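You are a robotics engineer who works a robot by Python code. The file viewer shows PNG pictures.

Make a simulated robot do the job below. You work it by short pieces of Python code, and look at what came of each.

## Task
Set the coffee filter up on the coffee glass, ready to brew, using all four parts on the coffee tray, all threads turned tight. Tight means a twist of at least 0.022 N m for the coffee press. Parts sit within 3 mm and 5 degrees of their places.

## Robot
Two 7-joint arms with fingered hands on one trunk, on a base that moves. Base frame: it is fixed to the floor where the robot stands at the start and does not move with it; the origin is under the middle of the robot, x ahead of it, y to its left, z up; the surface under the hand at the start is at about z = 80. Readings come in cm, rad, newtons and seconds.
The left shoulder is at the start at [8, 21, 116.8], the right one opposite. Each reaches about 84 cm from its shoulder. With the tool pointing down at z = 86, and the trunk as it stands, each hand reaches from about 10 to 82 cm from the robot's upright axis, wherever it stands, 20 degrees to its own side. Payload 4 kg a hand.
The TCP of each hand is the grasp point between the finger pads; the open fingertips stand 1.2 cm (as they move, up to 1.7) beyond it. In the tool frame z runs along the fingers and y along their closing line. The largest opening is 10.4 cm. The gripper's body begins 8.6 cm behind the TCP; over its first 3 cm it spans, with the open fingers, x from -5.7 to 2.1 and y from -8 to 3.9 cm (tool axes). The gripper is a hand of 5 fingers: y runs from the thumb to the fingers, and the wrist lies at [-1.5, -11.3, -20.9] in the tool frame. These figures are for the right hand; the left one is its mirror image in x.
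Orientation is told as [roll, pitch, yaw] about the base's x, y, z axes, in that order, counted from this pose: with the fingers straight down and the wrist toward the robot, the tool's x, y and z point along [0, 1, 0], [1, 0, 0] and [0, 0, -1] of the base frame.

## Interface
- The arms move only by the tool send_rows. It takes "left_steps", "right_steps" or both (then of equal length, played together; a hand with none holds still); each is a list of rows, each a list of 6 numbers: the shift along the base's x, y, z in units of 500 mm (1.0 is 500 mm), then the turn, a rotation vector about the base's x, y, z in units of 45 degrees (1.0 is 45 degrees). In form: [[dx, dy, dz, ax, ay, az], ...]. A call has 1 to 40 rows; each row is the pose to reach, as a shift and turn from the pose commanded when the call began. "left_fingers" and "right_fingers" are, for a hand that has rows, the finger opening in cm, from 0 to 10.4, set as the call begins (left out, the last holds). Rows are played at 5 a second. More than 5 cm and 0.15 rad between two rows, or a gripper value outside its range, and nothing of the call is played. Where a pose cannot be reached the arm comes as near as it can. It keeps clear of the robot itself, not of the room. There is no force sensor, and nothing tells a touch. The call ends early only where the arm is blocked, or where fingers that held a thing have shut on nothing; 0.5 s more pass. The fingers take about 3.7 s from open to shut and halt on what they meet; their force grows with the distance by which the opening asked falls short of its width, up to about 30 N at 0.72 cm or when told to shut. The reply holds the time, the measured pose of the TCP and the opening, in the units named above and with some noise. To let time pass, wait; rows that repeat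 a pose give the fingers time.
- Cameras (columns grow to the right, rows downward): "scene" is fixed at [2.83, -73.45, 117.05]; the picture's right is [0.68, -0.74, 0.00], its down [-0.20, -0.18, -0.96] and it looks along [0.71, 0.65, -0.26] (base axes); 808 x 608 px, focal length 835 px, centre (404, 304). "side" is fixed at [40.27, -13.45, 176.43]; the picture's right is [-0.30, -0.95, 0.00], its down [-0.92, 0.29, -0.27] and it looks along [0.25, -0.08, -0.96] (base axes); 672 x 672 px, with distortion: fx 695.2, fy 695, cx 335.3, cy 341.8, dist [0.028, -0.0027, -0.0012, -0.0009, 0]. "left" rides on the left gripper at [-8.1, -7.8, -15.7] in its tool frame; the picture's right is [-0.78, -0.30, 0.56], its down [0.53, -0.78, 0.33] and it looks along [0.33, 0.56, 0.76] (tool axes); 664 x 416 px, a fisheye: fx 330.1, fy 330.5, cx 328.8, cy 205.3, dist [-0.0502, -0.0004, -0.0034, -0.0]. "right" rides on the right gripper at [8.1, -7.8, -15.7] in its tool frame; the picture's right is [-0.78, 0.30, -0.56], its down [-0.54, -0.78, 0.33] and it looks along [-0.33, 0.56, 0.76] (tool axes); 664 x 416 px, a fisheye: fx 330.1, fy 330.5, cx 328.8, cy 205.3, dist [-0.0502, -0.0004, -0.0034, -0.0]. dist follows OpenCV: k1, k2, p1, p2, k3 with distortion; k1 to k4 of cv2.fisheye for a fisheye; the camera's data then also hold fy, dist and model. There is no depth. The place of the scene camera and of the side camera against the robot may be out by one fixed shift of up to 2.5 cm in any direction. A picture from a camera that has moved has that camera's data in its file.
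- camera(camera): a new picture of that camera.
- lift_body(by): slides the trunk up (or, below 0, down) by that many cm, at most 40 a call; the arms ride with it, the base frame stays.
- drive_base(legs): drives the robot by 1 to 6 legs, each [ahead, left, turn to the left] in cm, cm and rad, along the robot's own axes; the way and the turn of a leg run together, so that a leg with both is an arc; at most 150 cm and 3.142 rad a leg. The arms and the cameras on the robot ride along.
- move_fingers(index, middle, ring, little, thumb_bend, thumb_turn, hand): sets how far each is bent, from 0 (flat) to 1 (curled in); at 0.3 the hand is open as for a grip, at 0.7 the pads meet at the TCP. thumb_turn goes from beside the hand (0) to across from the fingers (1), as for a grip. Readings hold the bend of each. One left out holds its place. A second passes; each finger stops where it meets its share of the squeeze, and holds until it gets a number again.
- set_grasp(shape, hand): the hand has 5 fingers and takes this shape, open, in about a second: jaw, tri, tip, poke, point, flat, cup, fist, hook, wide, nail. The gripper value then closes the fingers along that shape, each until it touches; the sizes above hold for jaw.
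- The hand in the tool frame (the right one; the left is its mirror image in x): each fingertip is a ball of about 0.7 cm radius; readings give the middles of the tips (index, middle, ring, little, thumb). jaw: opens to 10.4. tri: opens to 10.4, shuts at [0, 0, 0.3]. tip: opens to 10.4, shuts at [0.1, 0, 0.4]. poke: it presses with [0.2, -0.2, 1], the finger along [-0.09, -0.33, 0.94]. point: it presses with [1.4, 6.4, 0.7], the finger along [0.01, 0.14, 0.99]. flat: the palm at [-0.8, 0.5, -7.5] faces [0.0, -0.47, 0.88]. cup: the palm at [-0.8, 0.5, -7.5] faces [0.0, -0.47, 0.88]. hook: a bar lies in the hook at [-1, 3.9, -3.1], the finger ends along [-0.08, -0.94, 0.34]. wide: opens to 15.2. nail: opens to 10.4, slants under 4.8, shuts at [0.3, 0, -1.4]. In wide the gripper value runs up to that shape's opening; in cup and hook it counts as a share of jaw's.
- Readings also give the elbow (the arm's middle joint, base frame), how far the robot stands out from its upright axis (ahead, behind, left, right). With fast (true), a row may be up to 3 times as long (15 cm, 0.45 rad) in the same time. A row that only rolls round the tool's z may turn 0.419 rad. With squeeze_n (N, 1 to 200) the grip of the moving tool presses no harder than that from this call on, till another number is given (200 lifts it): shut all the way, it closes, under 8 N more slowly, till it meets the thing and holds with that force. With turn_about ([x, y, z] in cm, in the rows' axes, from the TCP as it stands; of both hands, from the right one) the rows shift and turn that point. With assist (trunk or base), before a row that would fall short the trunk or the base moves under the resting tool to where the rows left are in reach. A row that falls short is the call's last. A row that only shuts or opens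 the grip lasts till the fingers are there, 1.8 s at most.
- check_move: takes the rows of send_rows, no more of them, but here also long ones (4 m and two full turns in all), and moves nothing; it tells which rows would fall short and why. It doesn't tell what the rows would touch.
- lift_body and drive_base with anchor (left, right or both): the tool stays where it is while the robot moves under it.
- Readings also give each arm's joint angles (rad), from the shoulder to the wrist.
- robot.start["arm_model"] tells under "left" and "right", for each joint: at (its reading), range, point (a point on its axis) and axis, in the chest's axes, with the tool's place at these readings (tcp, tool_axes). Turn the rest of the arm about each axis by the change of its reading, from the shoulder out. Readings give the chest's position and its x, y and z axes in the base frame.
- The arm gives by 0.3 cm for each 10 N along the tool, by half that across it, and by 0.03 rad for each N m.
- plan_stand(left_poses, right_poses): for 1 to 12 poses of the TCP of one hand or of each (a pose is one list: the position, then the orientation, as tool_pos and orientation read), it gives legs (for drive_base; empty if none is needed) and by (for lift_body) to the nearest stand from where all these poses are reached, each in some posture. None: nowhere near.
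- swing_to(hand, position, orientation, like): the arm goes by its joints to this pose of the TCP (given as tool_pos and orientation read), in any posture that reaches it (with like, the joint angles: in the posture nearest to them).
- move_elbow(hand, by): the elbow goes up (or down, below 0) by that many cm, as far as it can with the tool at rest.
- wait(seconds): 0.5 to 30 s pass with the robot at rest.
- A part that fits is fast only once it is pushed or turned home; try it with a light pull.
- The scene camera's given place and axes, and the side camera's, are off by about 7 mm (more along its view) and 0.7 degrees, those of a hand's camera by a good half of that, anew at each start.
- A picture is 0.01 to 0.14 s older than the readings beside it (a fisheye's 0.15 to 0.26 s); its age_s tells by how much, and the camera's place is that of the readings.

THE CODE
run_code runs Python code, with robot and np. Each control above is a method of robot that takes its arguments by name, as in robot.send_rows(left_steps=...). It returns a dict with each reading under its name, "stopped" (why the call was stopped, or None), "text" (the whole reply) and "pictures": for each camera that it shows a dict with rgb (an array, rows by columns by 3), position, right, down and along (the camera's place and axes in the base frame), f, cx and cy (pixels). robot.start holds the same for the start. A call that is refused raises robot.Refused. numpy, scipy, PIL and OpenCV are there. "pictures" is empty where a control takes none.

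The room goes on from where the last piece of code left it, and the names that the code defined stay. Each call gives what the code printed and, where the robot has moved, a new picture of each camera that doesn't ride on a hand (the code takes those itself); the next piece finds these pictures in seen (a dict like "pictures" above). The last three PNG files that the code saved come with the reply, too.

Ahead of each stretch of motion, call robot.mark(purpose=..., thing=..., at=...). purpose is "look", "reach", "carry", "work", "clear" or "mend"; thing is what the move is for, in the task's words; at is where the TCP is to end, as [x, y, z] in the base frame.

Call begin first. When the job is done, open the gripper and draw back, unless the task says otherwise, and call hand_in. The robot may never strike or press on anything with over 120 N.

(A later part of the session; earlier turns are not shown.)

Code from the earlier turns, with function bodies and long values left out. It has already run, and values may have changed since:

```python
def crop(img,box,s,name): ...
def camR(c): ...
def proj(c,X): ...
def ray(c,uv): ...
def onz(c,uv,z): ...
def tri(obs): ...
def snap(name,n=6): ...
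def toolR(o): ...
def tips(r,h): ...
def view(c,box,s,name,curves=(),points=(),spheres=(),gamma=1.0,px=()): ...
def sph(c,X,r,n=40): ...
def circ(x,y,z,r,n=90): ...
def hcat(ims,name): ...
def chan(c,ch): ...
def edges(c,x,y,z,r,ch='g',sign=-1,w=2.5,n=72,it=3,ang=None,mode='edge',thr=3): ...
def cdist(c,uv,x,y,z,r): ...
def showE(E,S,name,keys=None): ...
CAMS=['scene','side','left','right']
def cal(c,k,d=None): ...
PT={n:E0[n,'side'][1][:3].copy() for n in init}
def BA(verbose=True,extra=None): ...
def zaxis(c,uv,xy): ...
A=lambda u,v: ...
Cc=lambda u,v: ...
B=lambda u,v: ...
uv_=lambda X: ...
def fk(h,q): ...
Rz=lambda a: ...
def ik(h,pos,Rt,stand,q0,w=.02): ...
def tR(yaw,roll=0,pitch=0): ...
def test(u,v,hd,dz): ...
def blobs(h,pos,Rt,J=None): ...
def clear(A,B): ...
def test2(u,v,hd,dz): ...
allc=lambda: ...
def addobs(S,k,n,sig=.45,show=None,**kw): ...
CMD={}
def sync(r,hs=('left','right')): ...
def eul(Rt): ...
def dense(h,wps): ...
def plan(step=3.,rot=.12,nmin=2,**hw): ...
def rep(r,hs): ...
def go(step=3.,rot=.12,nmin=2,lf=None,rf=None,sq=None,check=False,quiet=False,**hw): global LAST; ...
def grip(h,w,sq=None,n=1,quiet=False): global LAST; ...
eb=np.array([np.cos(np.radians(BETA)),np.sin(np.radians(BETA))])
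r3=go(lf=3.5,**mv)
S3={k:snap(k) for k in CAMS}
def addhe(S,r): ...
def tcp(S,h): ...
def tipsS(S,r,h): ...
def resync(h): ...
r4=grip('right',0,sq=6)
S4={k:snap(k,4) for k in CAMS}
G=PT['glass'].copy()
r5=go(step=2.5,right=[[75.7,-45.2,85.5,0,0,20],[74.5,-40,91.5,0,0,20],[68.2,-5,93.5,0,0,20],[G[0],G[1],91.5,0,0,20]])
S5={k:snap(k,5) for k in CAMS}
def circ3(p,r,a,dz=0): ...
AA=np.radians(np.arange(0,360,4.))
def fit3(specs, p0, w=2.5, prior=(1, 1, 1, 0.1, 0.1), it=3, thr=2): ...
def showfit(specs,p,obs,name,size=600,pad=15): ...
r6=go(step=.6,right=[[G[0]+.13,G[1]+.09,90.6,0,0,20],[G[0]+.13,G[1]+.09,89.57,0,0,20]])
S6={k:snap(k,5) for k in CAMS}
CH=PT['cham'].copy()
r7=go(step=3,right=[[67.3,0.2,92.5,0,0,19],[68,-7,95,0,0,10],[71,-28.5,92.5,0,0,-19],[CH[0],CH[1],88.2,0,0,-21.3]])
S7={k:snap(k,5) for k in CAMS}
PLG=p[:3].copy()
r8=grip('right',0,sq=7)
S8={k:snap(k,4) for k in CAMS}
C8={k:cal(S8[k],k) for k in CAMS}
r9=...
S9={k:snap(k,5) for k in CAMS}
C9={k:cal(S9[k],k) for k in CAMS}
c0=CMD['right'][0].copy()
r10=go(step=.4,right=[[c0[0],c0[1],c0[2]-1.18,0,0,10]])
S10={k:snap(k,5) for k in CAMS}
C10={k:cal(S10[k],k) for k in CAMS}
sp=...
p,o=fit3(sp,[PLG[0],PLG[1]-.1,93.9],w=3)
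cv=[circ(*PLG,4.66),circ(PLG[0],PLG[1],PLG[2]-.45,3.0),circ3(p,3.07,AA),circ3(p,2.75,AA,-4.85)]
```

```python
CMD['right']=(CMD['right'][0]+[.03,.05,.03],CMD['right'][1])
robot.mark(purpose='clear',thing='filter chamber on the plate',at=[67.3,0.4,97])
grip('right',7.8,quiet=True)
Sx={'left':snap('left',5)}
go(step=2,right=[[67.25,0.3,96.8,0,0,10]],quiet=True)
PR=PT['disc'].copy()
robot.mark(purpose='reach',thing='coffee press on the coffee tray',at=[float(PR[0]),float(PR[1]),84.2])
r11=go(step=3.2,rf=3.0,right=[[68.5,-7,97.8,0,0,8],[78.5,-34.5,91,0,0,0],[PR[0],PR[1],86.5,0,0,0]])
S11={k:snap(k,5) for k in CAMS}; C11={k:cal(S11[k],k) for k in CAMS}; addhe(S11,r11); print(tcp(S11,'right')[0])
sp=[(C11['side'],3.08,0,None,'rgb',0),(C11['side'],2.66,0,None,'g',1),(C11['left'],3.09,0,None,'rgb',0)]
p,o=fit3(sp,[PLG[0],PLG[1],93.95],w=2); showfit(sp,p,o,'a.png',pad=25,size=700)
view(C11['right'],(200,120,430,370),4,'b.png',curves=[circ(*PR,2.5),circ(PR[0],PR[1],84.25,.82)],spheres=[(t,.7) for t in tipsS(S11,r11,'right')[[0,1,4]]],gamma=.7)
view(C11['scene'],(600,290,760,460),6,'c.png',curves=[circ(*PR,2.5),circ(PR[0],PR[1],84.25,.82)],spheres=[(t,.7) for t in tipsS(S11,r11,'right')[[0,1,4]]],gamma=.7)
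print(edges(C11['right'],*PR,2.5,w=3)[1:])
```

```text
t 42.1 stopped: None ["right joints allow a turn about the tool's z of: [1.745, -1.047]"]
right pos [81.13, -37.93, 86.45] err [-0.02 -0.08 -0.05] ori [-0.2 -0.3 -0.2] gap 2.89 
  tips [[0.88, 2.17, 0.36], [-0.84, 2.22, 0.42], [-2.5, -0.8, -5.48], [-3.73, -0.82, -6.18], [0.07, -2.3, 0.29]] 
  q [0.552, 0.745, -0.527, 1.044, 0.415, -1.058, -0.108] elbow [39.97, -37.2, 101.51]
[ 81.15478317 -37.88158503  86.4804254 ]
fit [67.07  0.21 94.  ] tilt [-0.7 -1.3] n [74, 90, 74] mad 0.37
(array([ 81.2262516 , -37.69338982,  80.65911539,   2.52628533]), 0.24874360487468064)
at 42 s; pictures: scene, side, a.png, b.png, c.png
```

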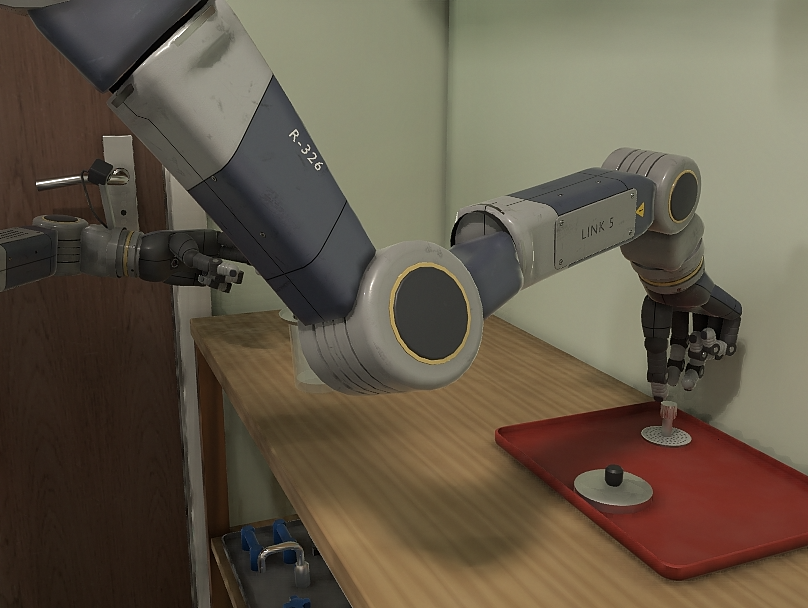

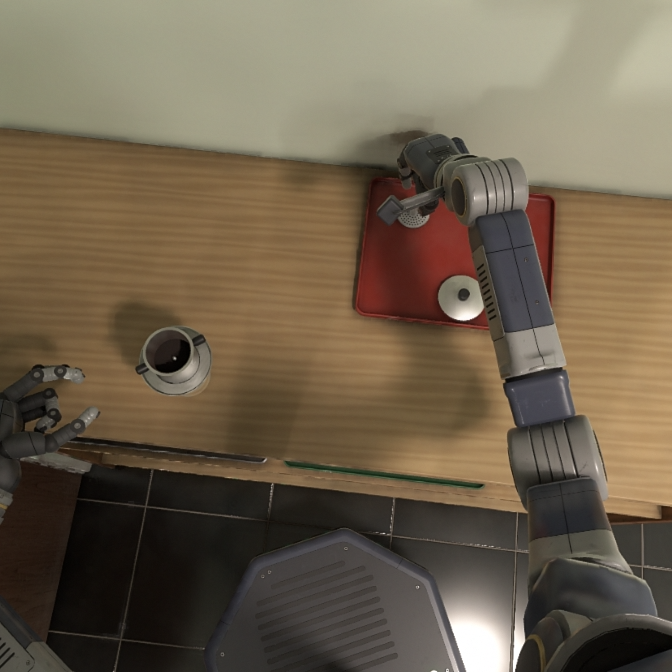

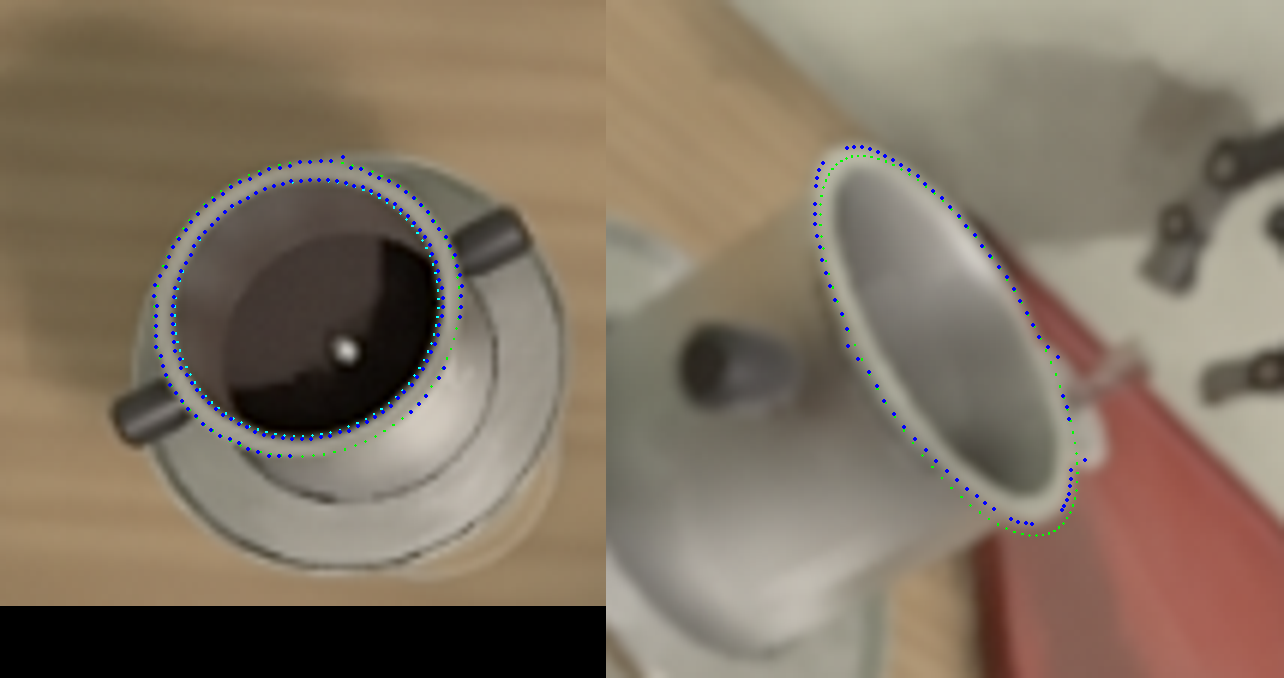

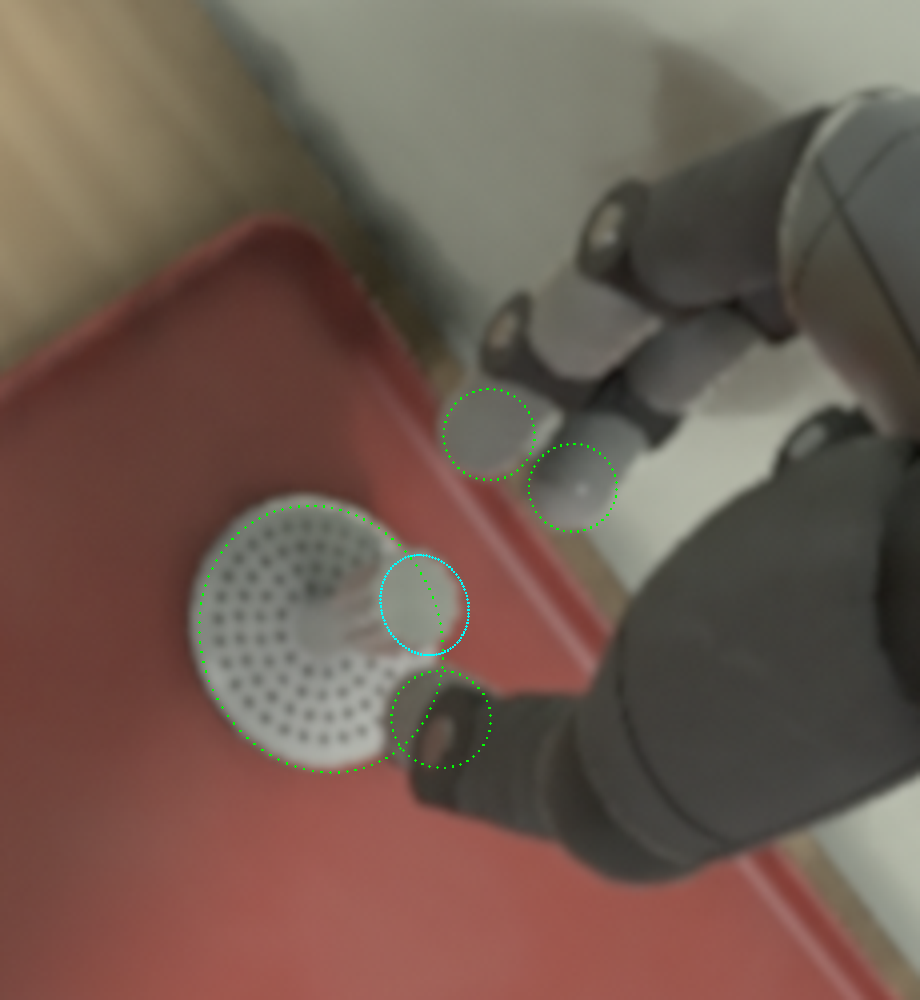

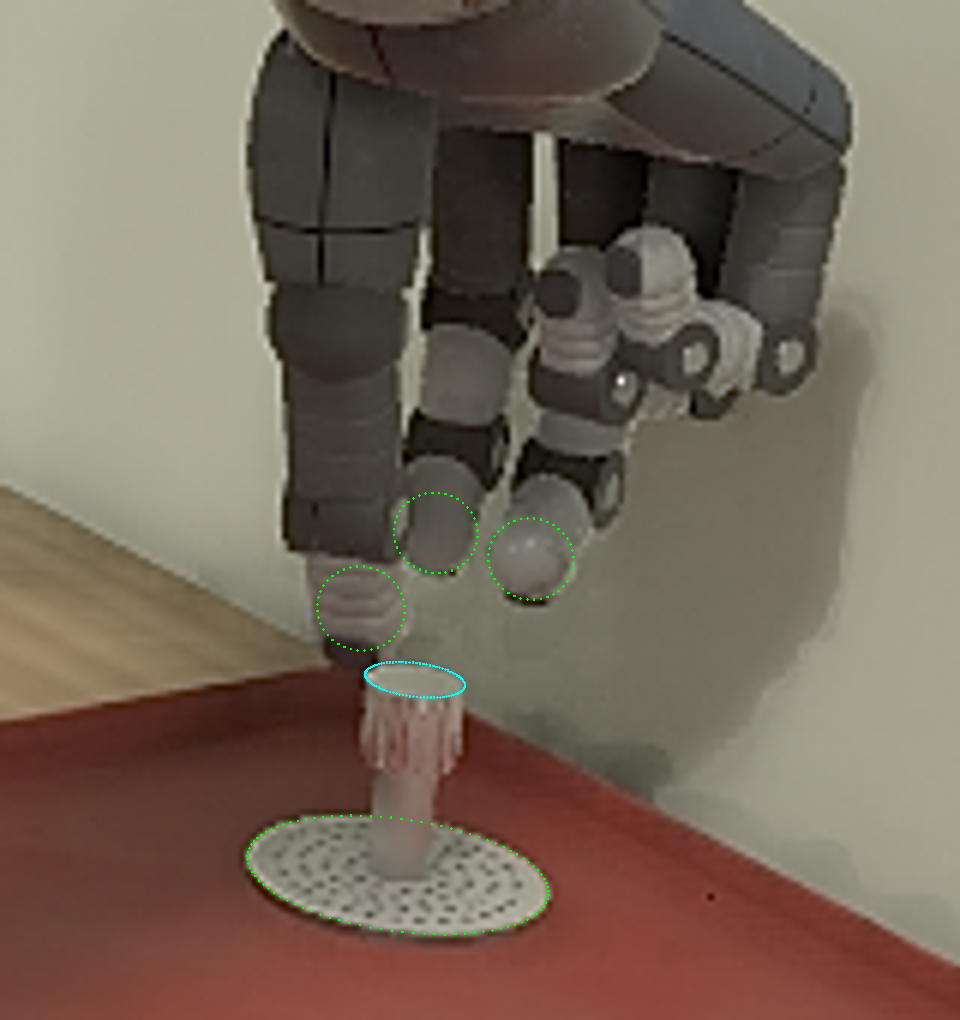

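```python
go(step=.8,right=[[PR[0]+.06,PR[1]+.1,84.17,0,0,0]],quiet=True)
r12=grip('right',0,sq=5)
S12={k:snap(k,5) for k in CAMS}; C12={k:cal(S12[k],k) for k in CAMS}; addhe(S12,r12); print(tcp(S12,'right')[0])
cv=[circ(*PR,2.5),circ(PR[0],PR[1],84.25,.82),circ(PR[0],PR[1],84.2,2.66)]
view(C12['right'],(220,160,400,350),6,'b.png',curves=cv,spheres=[(t,.7) for t in tipsS(S12,r12,'right')[[0,1,4]]],gamma=.7)
view(C12['scene'],(610,340,730,460),8,'c.png',curves=cv,spheres=[(t,.7) for t in tipsS(S12,r12,'right')[[0,1,4]]],gamma=.7)
LS=[S3,S4,S5,S6,S7,S8,S9,S10,S11,S12]
print(np.array([s['left']['position'] for s in LS]).round(2))
print(np.array([r['chest position'] for r in (r3,r4,r5,r6,r7,r8,r9,r10,r11,r12)]).round(2))
def avgpose(c,L):
    c={k:v for k,v in c.items() if k!='raw'}
    for k in('position','right','down','along'): c[k]=np.mean([x[k] for x in L],0)
    return c
CL=cal(avgpose(S12['left'],[s['left'] for s in LS]),'left')
sp=[(C12['side'],3.08,0,None,'rgb',0),(C12['side'],2.68,0,None,'g',1),(CL,3.09,0,None,'rgb',0)]
p,o=fit3(sp,[PLG[0],PLG[1],93.95],w=2); showfit(sp,p,o,'a.png',pad=25,size=700); CHG=p.copy()
```

```text
t 45.1 stopped: None ["right joints allow a turn about the tool's z of: [1.571, -1.047]"]
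right pos [81.21, -37.66, 84.04] err [ 0.    0.09 -0.13] ori [-0.2 -0.3 -0.2] gap 0.77 
  tips [[0.9, 1.0, 0.4], [-0.81, 1.29, 0.43], [-2.47, -0.68, -5.89], [-3.6, -0.8, -6.54], [0.06, -1.25, 0.21]] 
  q [0.541, 0.724, -0.527, 0.993, 0.412, -0.991, -0.124] elbow [39.73, -36.74, 101.04]
[ 81.17569967 -37.75848514  84.04174296]
[[ 54.99  23.88 104.35]
 [ 55.    23.88 104.35]
 [ 54.91  24.15 104.48]
 [ 54.91  24.15 104.47]
 [ 54.96  23.81 104.38]
 [ 54.96  23.81 104.38]
 [ 55.03  24.06 104.37]
 [ 55.03  24.06 104.37]
 [ 55.12  23.95 104.41]
 [ 55.12  23.95 104.41]]
[[ 16.59  -5.25 124.69]
 [ 16.59  -5.25 124.69]
 [ 16.53  -5.14 124.9 ]
 [ 16.53  -5.14 124.9 ]
 [ 16.53  -5.29 124.93]
 [ 16.53  -5.29 124.92]
 [ 16.5   -5.12 124.91]
 [ 16.5   -5.12 124.91]
 [ 16.65  -5.19 124.72]
 [ 16.65  -5.19 124.72]]
fit [67.09  0.22 93.95] tilt [-0.7 -0.6] n [82, 90, 84] mad 0.28
at 45 s; pictures: scene, side, b.png, c.png, a.png
```

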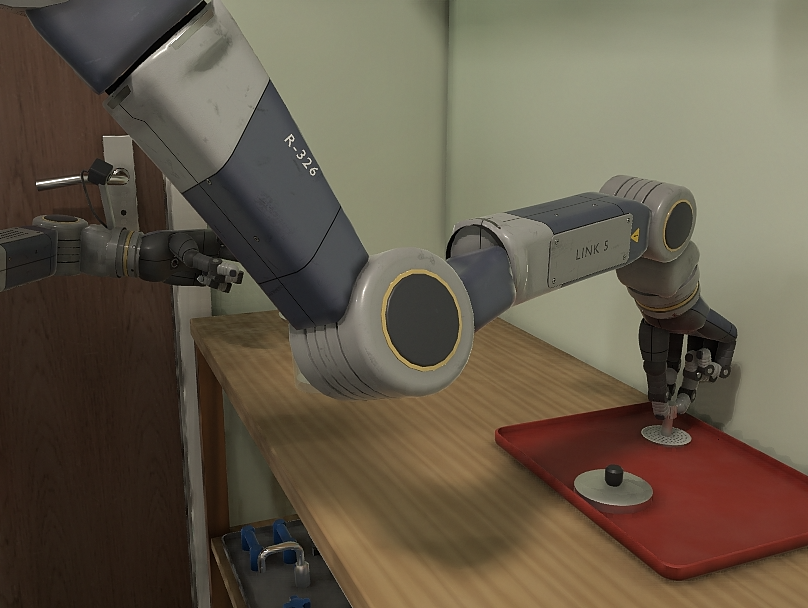

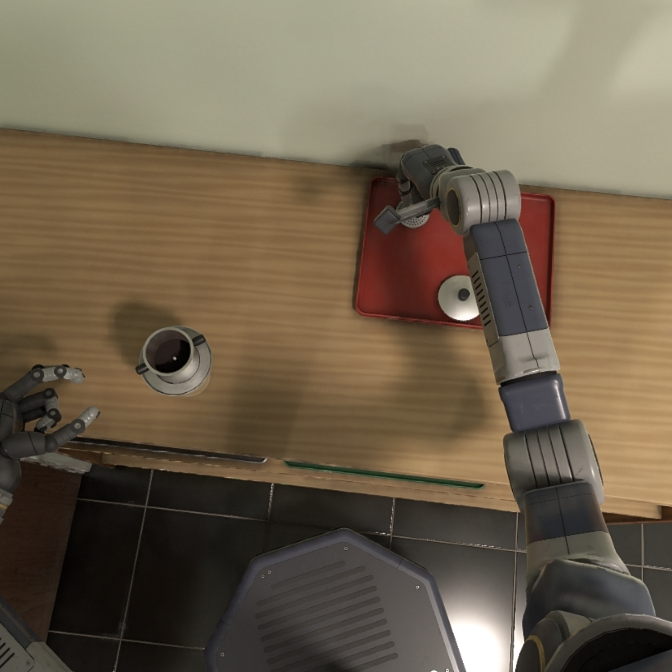

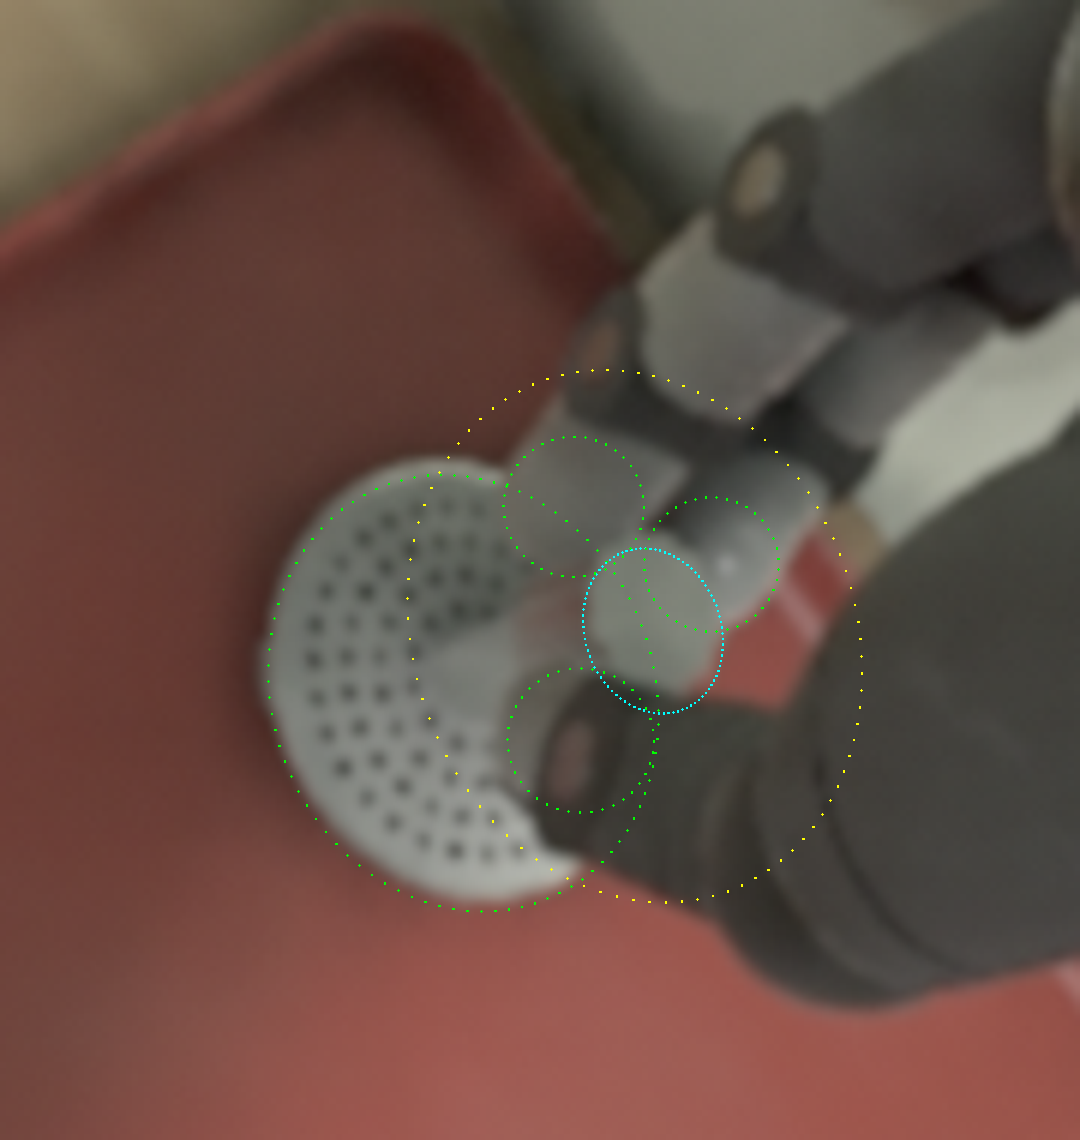

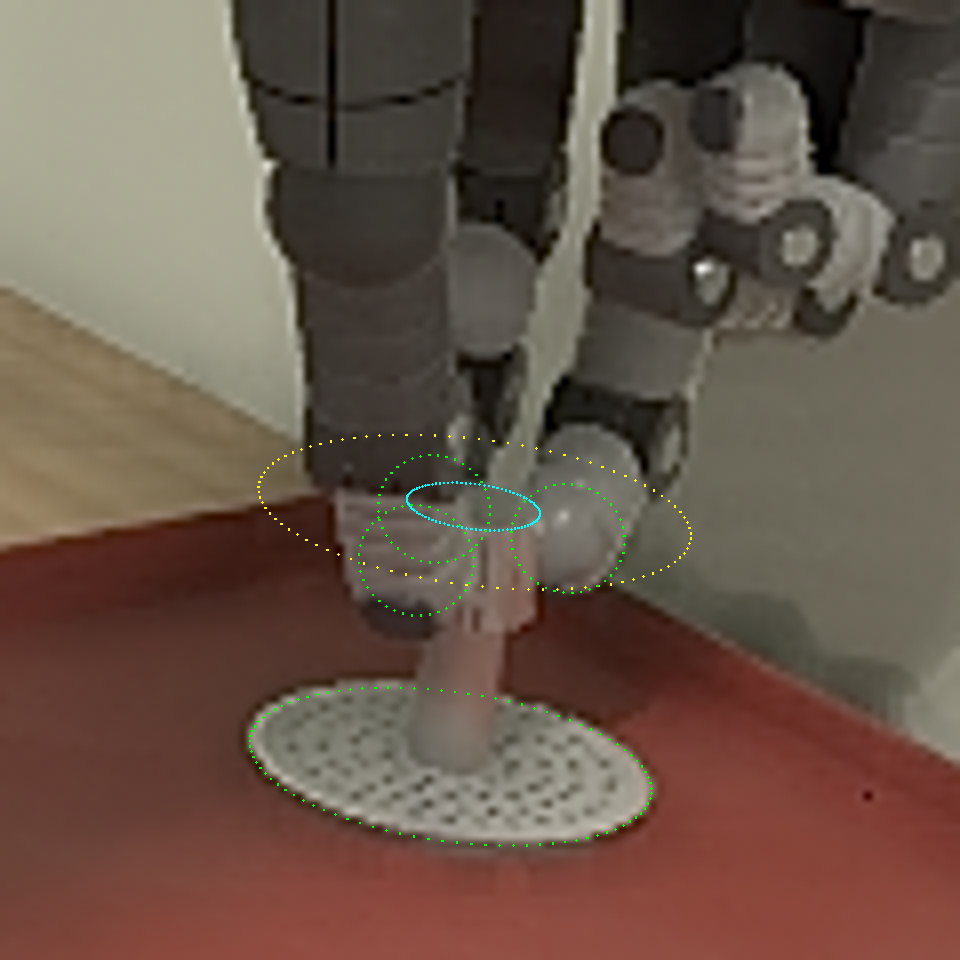

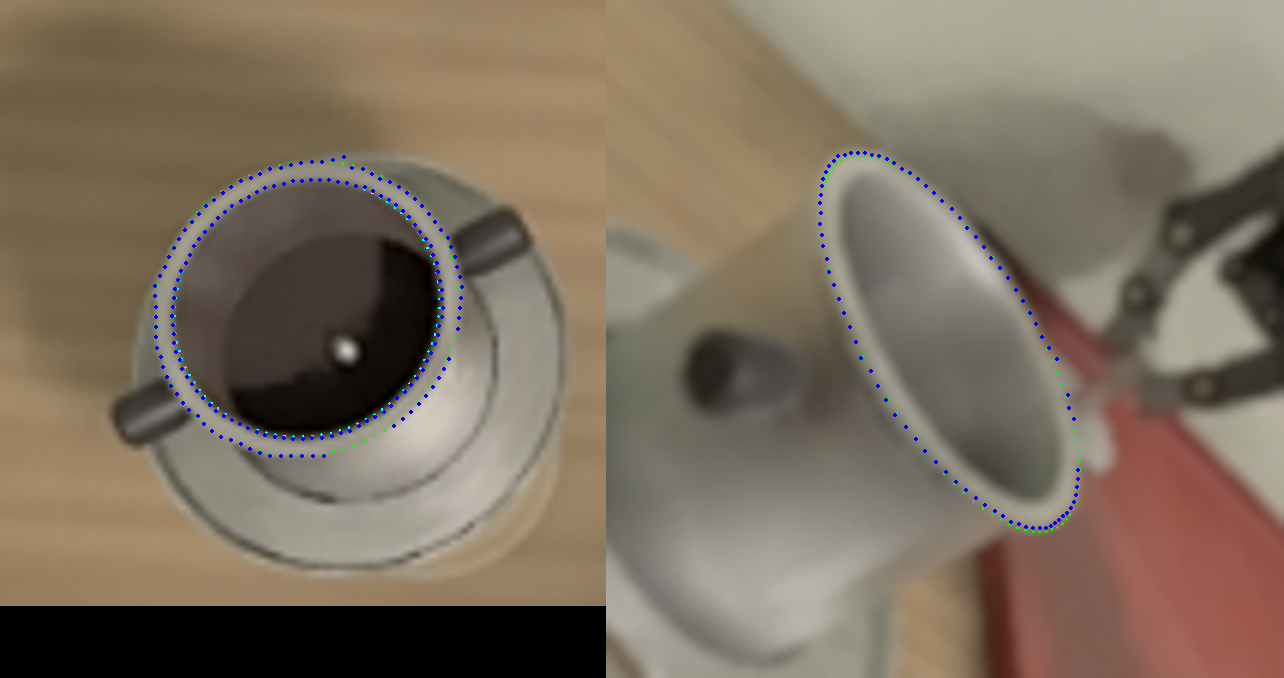

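```python
def handle(ch,beta,rr,rad=.5,dz=-1.33):
    e=np.array([np.cos(np.radians(beta)),np.sin(np.radians(beta)),0]); n=np.array([-e[1],e[0],0]); t=AA[::3]
    return np.array(ch[:3])+[0,0,dz]+rr*e+rad*(np.outer(np.cos(t),n)+np.outer(np.sin(t),[0,0,1]))
cv=[handle(CHG,100,4.55,.38),handle(CHG,100,4.3),handle(CHG,100,3.2),handle(CHG,280,4.3),circ(*PLG,4.66)]
hcat([view(C12['side'],(128,315,218,405),8,None,curves=cv,gamma=.7),view(CL,(365,250,425,310),12,None,curves=cv,gamma=.7)],'a.png')
Lp=np.mean([tcp(s,'left')[0] for s in LS]+[r['left_tool_pos'] for r in (r3,r4,r5,r6,r7,r8,r9,r10,r11,r12)],0); print(Lp,CMD['left'][0],np.degrees(np.mean([r['left_orientation'] for r in (r3,r5,r7,r9,r11)],0)))
CMD['left']=(Lp,CMD['left'][1])
ey=np.array([eb[1],-eb[0]])
Lt=CHG[:2]+4.3*eb-.12*ey
mv=dict(left=[[*(CHG[:2]+7.5*eb-.12*ey),92.7,-90,0,10],[*(Lt+1.0*eb),92.62,-90,0,10]],
 right=[[80.6,-37.3,88,0,0,0],[74,-25,96.5,0,0,35],[68,-5,100.3,0,0,108],[CHG[0],CHG[1],98.5,0,0,120]])
go(check=True,rot=.14,**mv)
```

```text
[65.13194914 11.41668075 93.57319153] [65.12448261 11.27995111 93.66320671] [-80.09949976  -0.05729578   9.91216986]
23 every row is in reach
left fingertips at the last pose, as now bent (base frame): [[68.5, 5.4, 93.6], [68.6, 5.5, 91.8], [64.4, 10.6, 90.2], [64.2, 11.3, 89.1], [63.7, 4.6, 92.7]]
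right fingertips at the last pose, as now bent (base frame): [[65.8, 0.6, 98.1], [67.2, 1.7, 98.1], [69.6, 0.8, 104.4], [70.7, 1.3, 105.0], [67.6, -0.9, 98.2]]
at 45 s; pictures: scene, side, a.png
```

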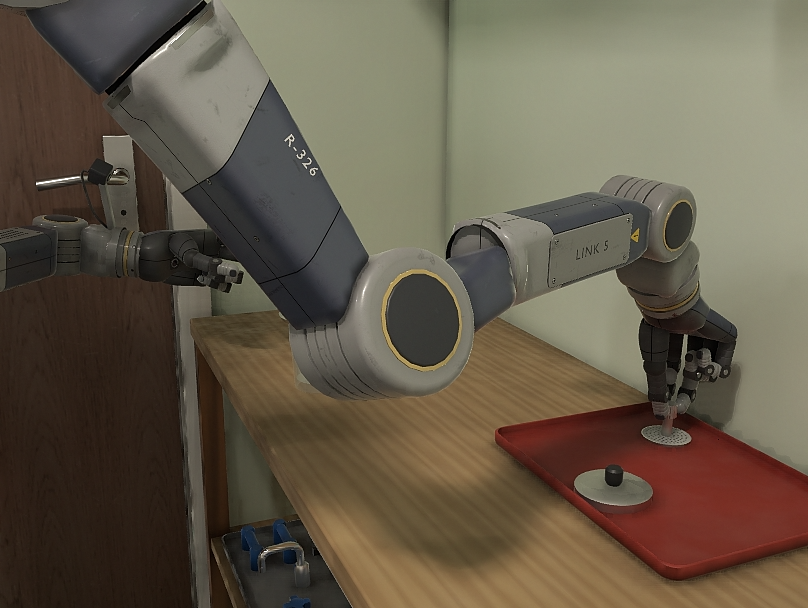

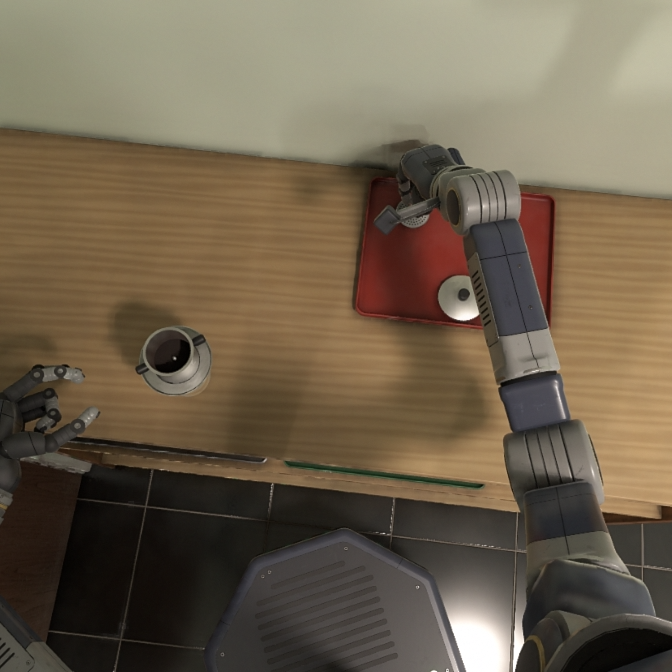

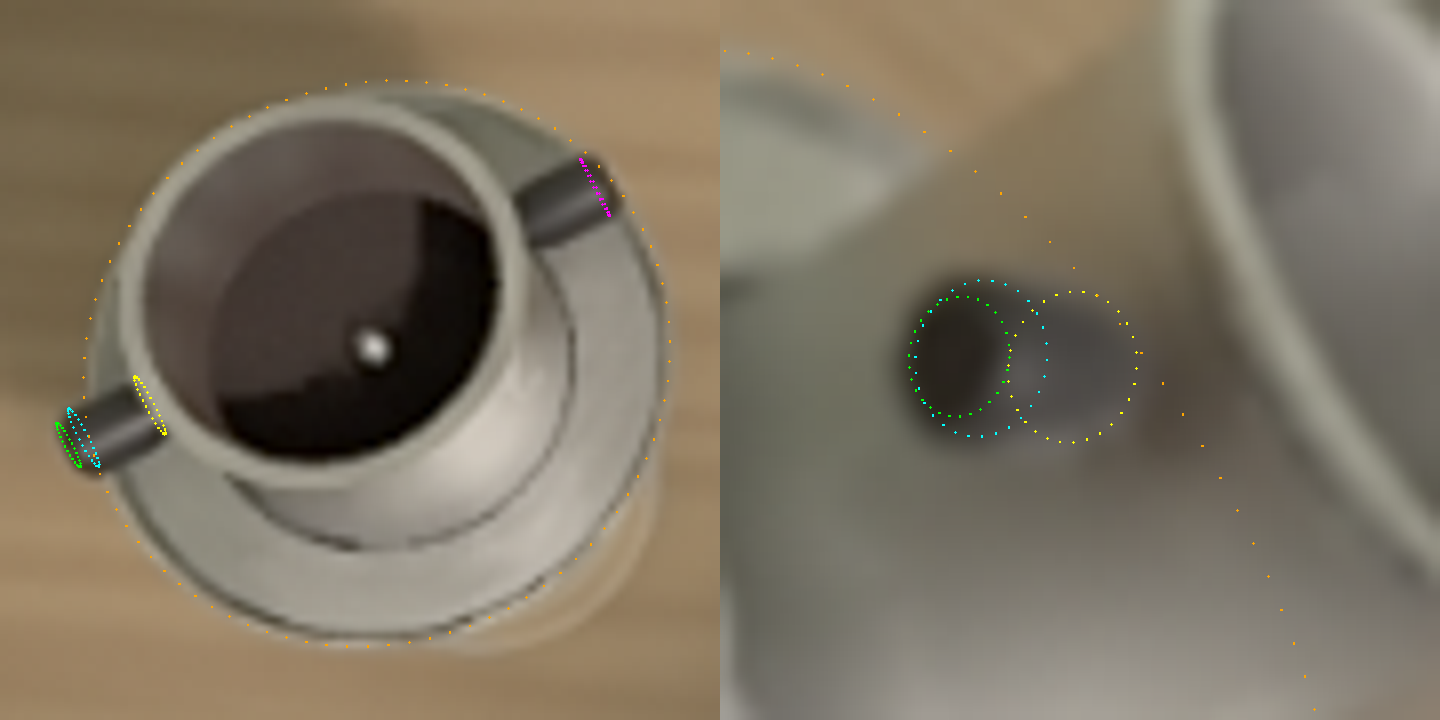

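```python
robot.mark(purpose='carry',thing='coffee press into the filter chamber',at=[float(CHG[0]),float(CHG[1]),94.5])
r13=go(rot=.14,lf=2.2,**mv)
S13={k:snap(k,5) for k in CAMS}; C13={k:cal(S13[k],k) for k in CAMS}; addhe(S13,r13); print(tcp(S13,'right')[0],tcp(S13,'left')[0])
cv=[circ(*CHG[:3],3.07),circ(CHG[0],CHG[1],95.05,2.5),circ(CHG[0],CHG[1],98.65,.82),handle(CHG,100,4.3),circ(*PLG,4.66)]
spl=[(t,.7) for t in tipsS(S13,r13,'left')[[0,1,4]]]
view(C13['right'],(180,150,400,370),5,'a.png',curves=cv,gamma=.7)
view(C13['left'],(290,160,510,370),5,'b.png',curves=cv,spheres=spl,gamma=.7)
view(C13['side'],(80,300,230,420),8,'c.png',curves=cv,spheres=spl,gamma=.7)
```

```text
t 50.6 stopped: None ["left joints allow a turn about the tool's z of: [1.396, -2.967]", "right joints allow a turn about the tool's z of: [3.84, -0.698]"]
left pos [66.02, 5.49, 92.69] err [-0.03  0.07  0.07] ori [-89.9   0.2  10.1] gap 2.3 
  tips [[-0.77, 1.8, 0.38], [0.92, 1.77, 0.26], [2.53, -0.62, -5.44], [3.6, -0.76, -6.12], [0.1, -1.92, 0.23]] 
  q [-0.124, 0.0, 0.422, 1.388, 1.674, -1.056, -0.211] elbow [22.2, 15.36, 94.67]
right pos [67.12, 0.32, 98.53] err [0.03 0.1  0.03] ori [  0.2  -0.4 120. ] gap 0.69 
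  tips [[0.9, 1.0, 0.4], [-0.89, 1.21, 0.41], [-2.46, -0.46, -6.34], [-3.66, -0.63, -6.89], [-0.04, -1.2, 0.27]] 
  q [-0.052, 1.134, -0.728, 0.864, 1.328, -1.717, -1.363] elbow [51.11, -26.13, 110.72]
[67.23897564  0.27770148 98.52499278] [66.09363318  5.42122811 92.72697878]
at 51 s; pictures: scene, side, a.png, b.png, c.png
```

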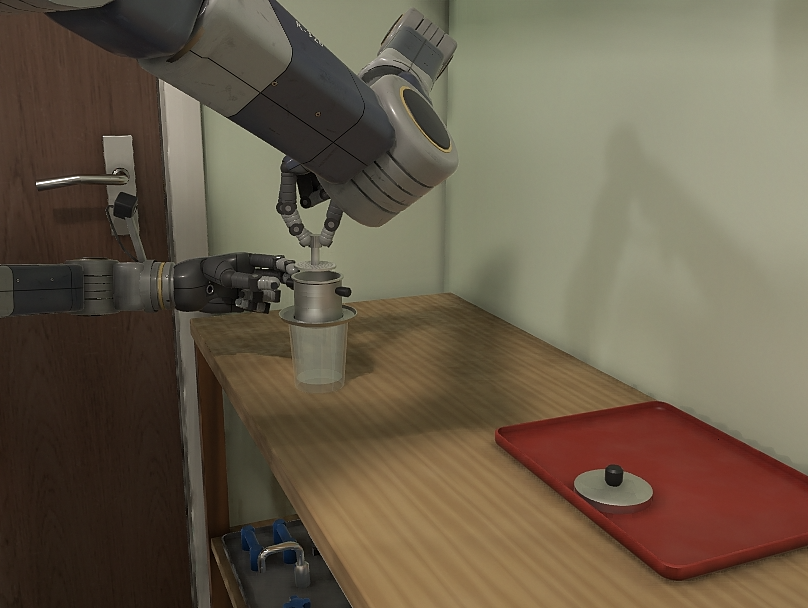

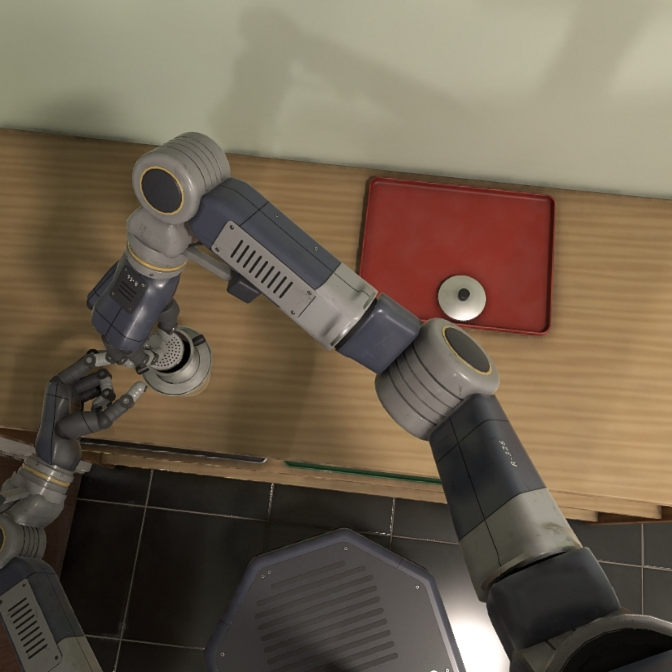

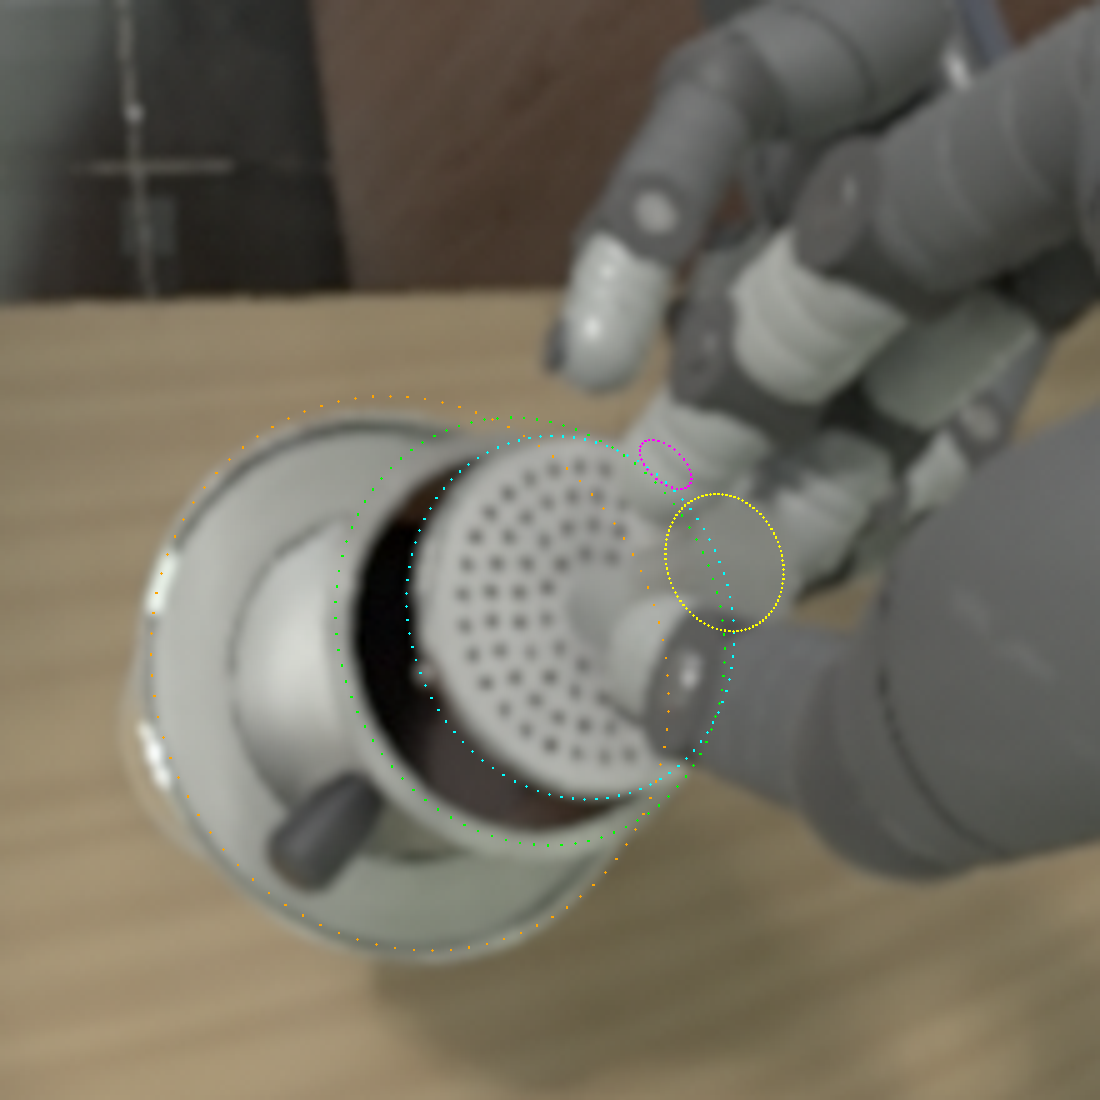

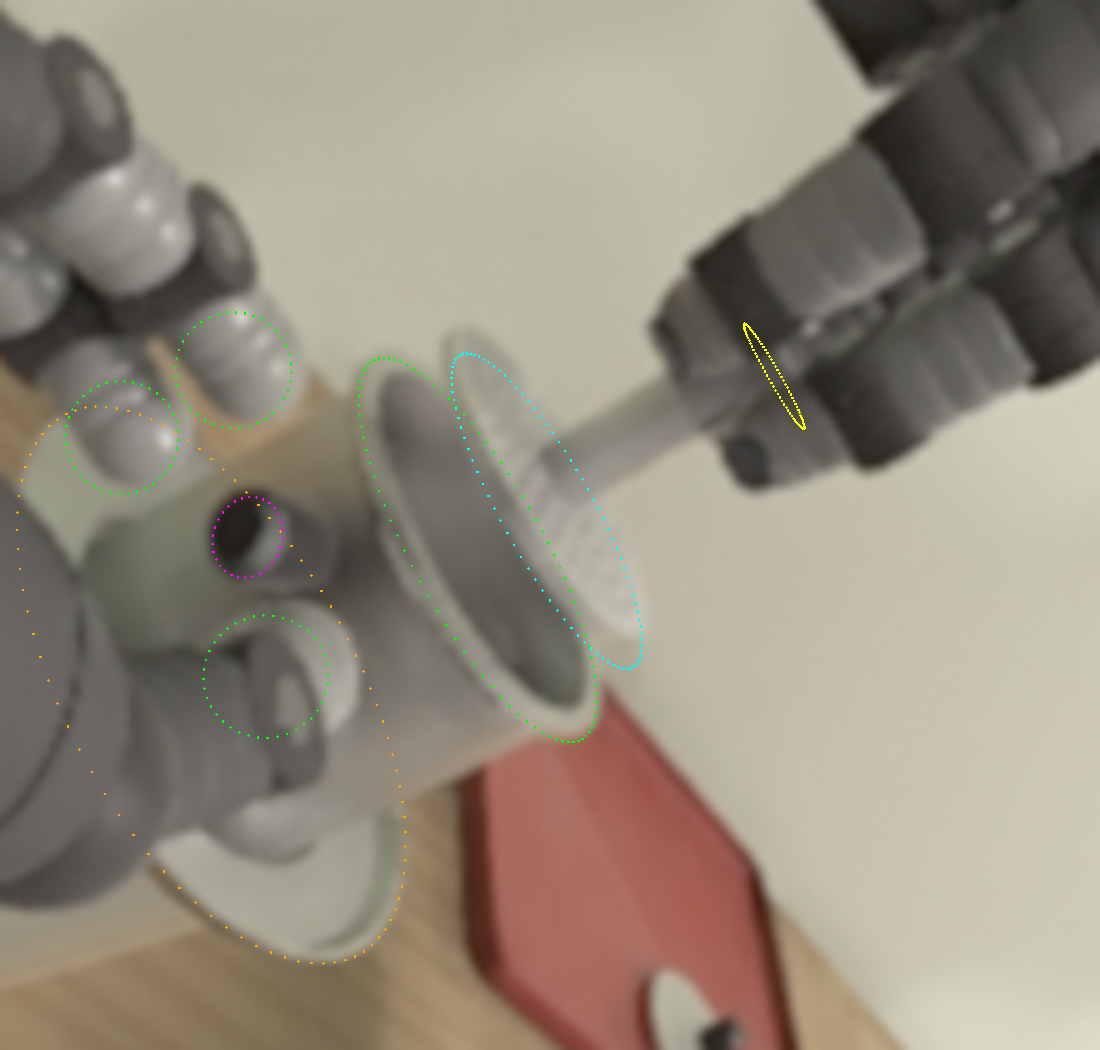

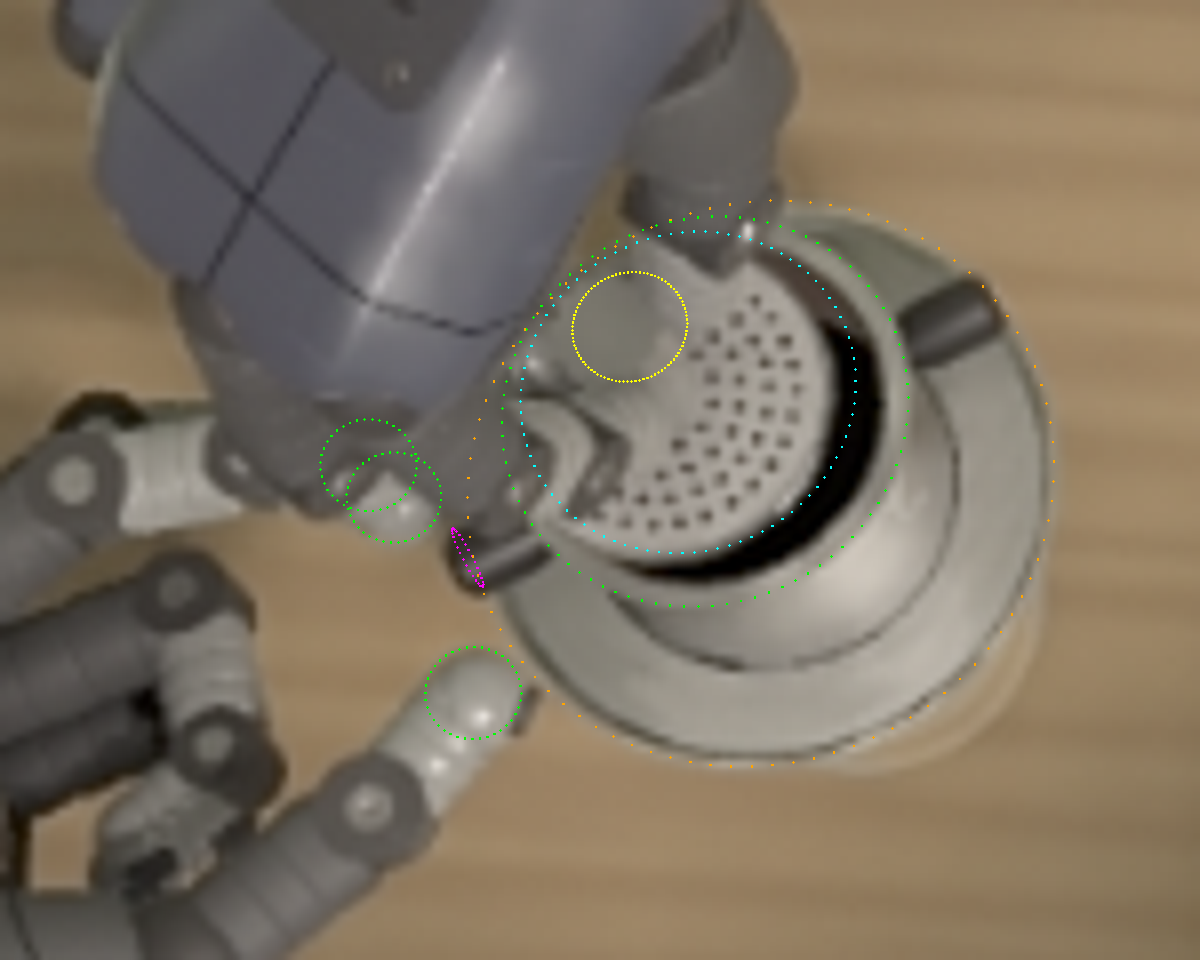

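```python
def reg(c,specs,p,w=5):
    # shift camera so that a known part (pose p) fits
    q,o=fit3([(c,)+s for s in specs],np.r_[p[:3],0,0],w=w,prior=(.3,.3,.3,1e-4,1e-4))
    c2=dict(c); c2['position']=c['position']-(q[:3]-p[:3]); c2.pop('raw',None); print('  cam shift',(p[:3]-q[:3]).round(2)); return c2
CHG=np.r_[CHG[:3],0,0]
cR=reg(C13['right'],[(2.68,0,[(160,340)],'g',1),(4.68,PLG[2]-CHG[2],[(170,250),(290,350)],'br',-1)],CHG)
cL=reg(C13['left'],[(3.1,0,[(10,220)],'g',-1),(2.66,0,[(10,230)],'g',1)],CHG,w=2.5)
sp=[(cR,2.52,0,[(175,335)],'g',-1),(cL,2.52,0,[(20,200)],'rgb',0),(C13['side'],2.5,0,[(130,320)],'g',-1)]
p,o=fit3(sp,[CHG[0]+.25,CHG[1]+.15,95.15],w=3); showfit(sp,p,o,'a.png',pad=25,size=520)
cv=[circ3(CHG,3.07,AA),circ3(p,2.5,AA),circ3(p,.82,AA,3.59),circ3(p,.82,AA,2.2),circ(*PLG,4.66),circ(*G,3.6)]
view(C13['scene'],(260,205,380,335),9,'b.png',curves=cv,gamma=.7)
hcat([view(cL,(350,200,480,320),6,None,curves=cv,gamma=1.3),view(cR,(240,215,360,330),6,None,curves=cv,gamma=1.3)],'c.png')
print('knob top',circ3(p,0,AA[:1],3.59))
```

```text
fit [67.18  0.03 93.74] tilt [ 0. -0.] n [46, 35] mad 0.2
  cam shift [-0.09  0.19  0.21]
fit [67.04  0.48 94.14] tilt [ 0. -0.] n [23, 55] mad 0.22
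  cam shift [ 0.05 -0.26 -0.19]
fit [67.02  0.61 95.29] tilt [-0.1  2.1] n [36, 41, 47] mad 0.33
knob top [[67.14614613  0.61180126 98.87495687]]
at 51 s; pictures: a.png, b.png, c.png
```

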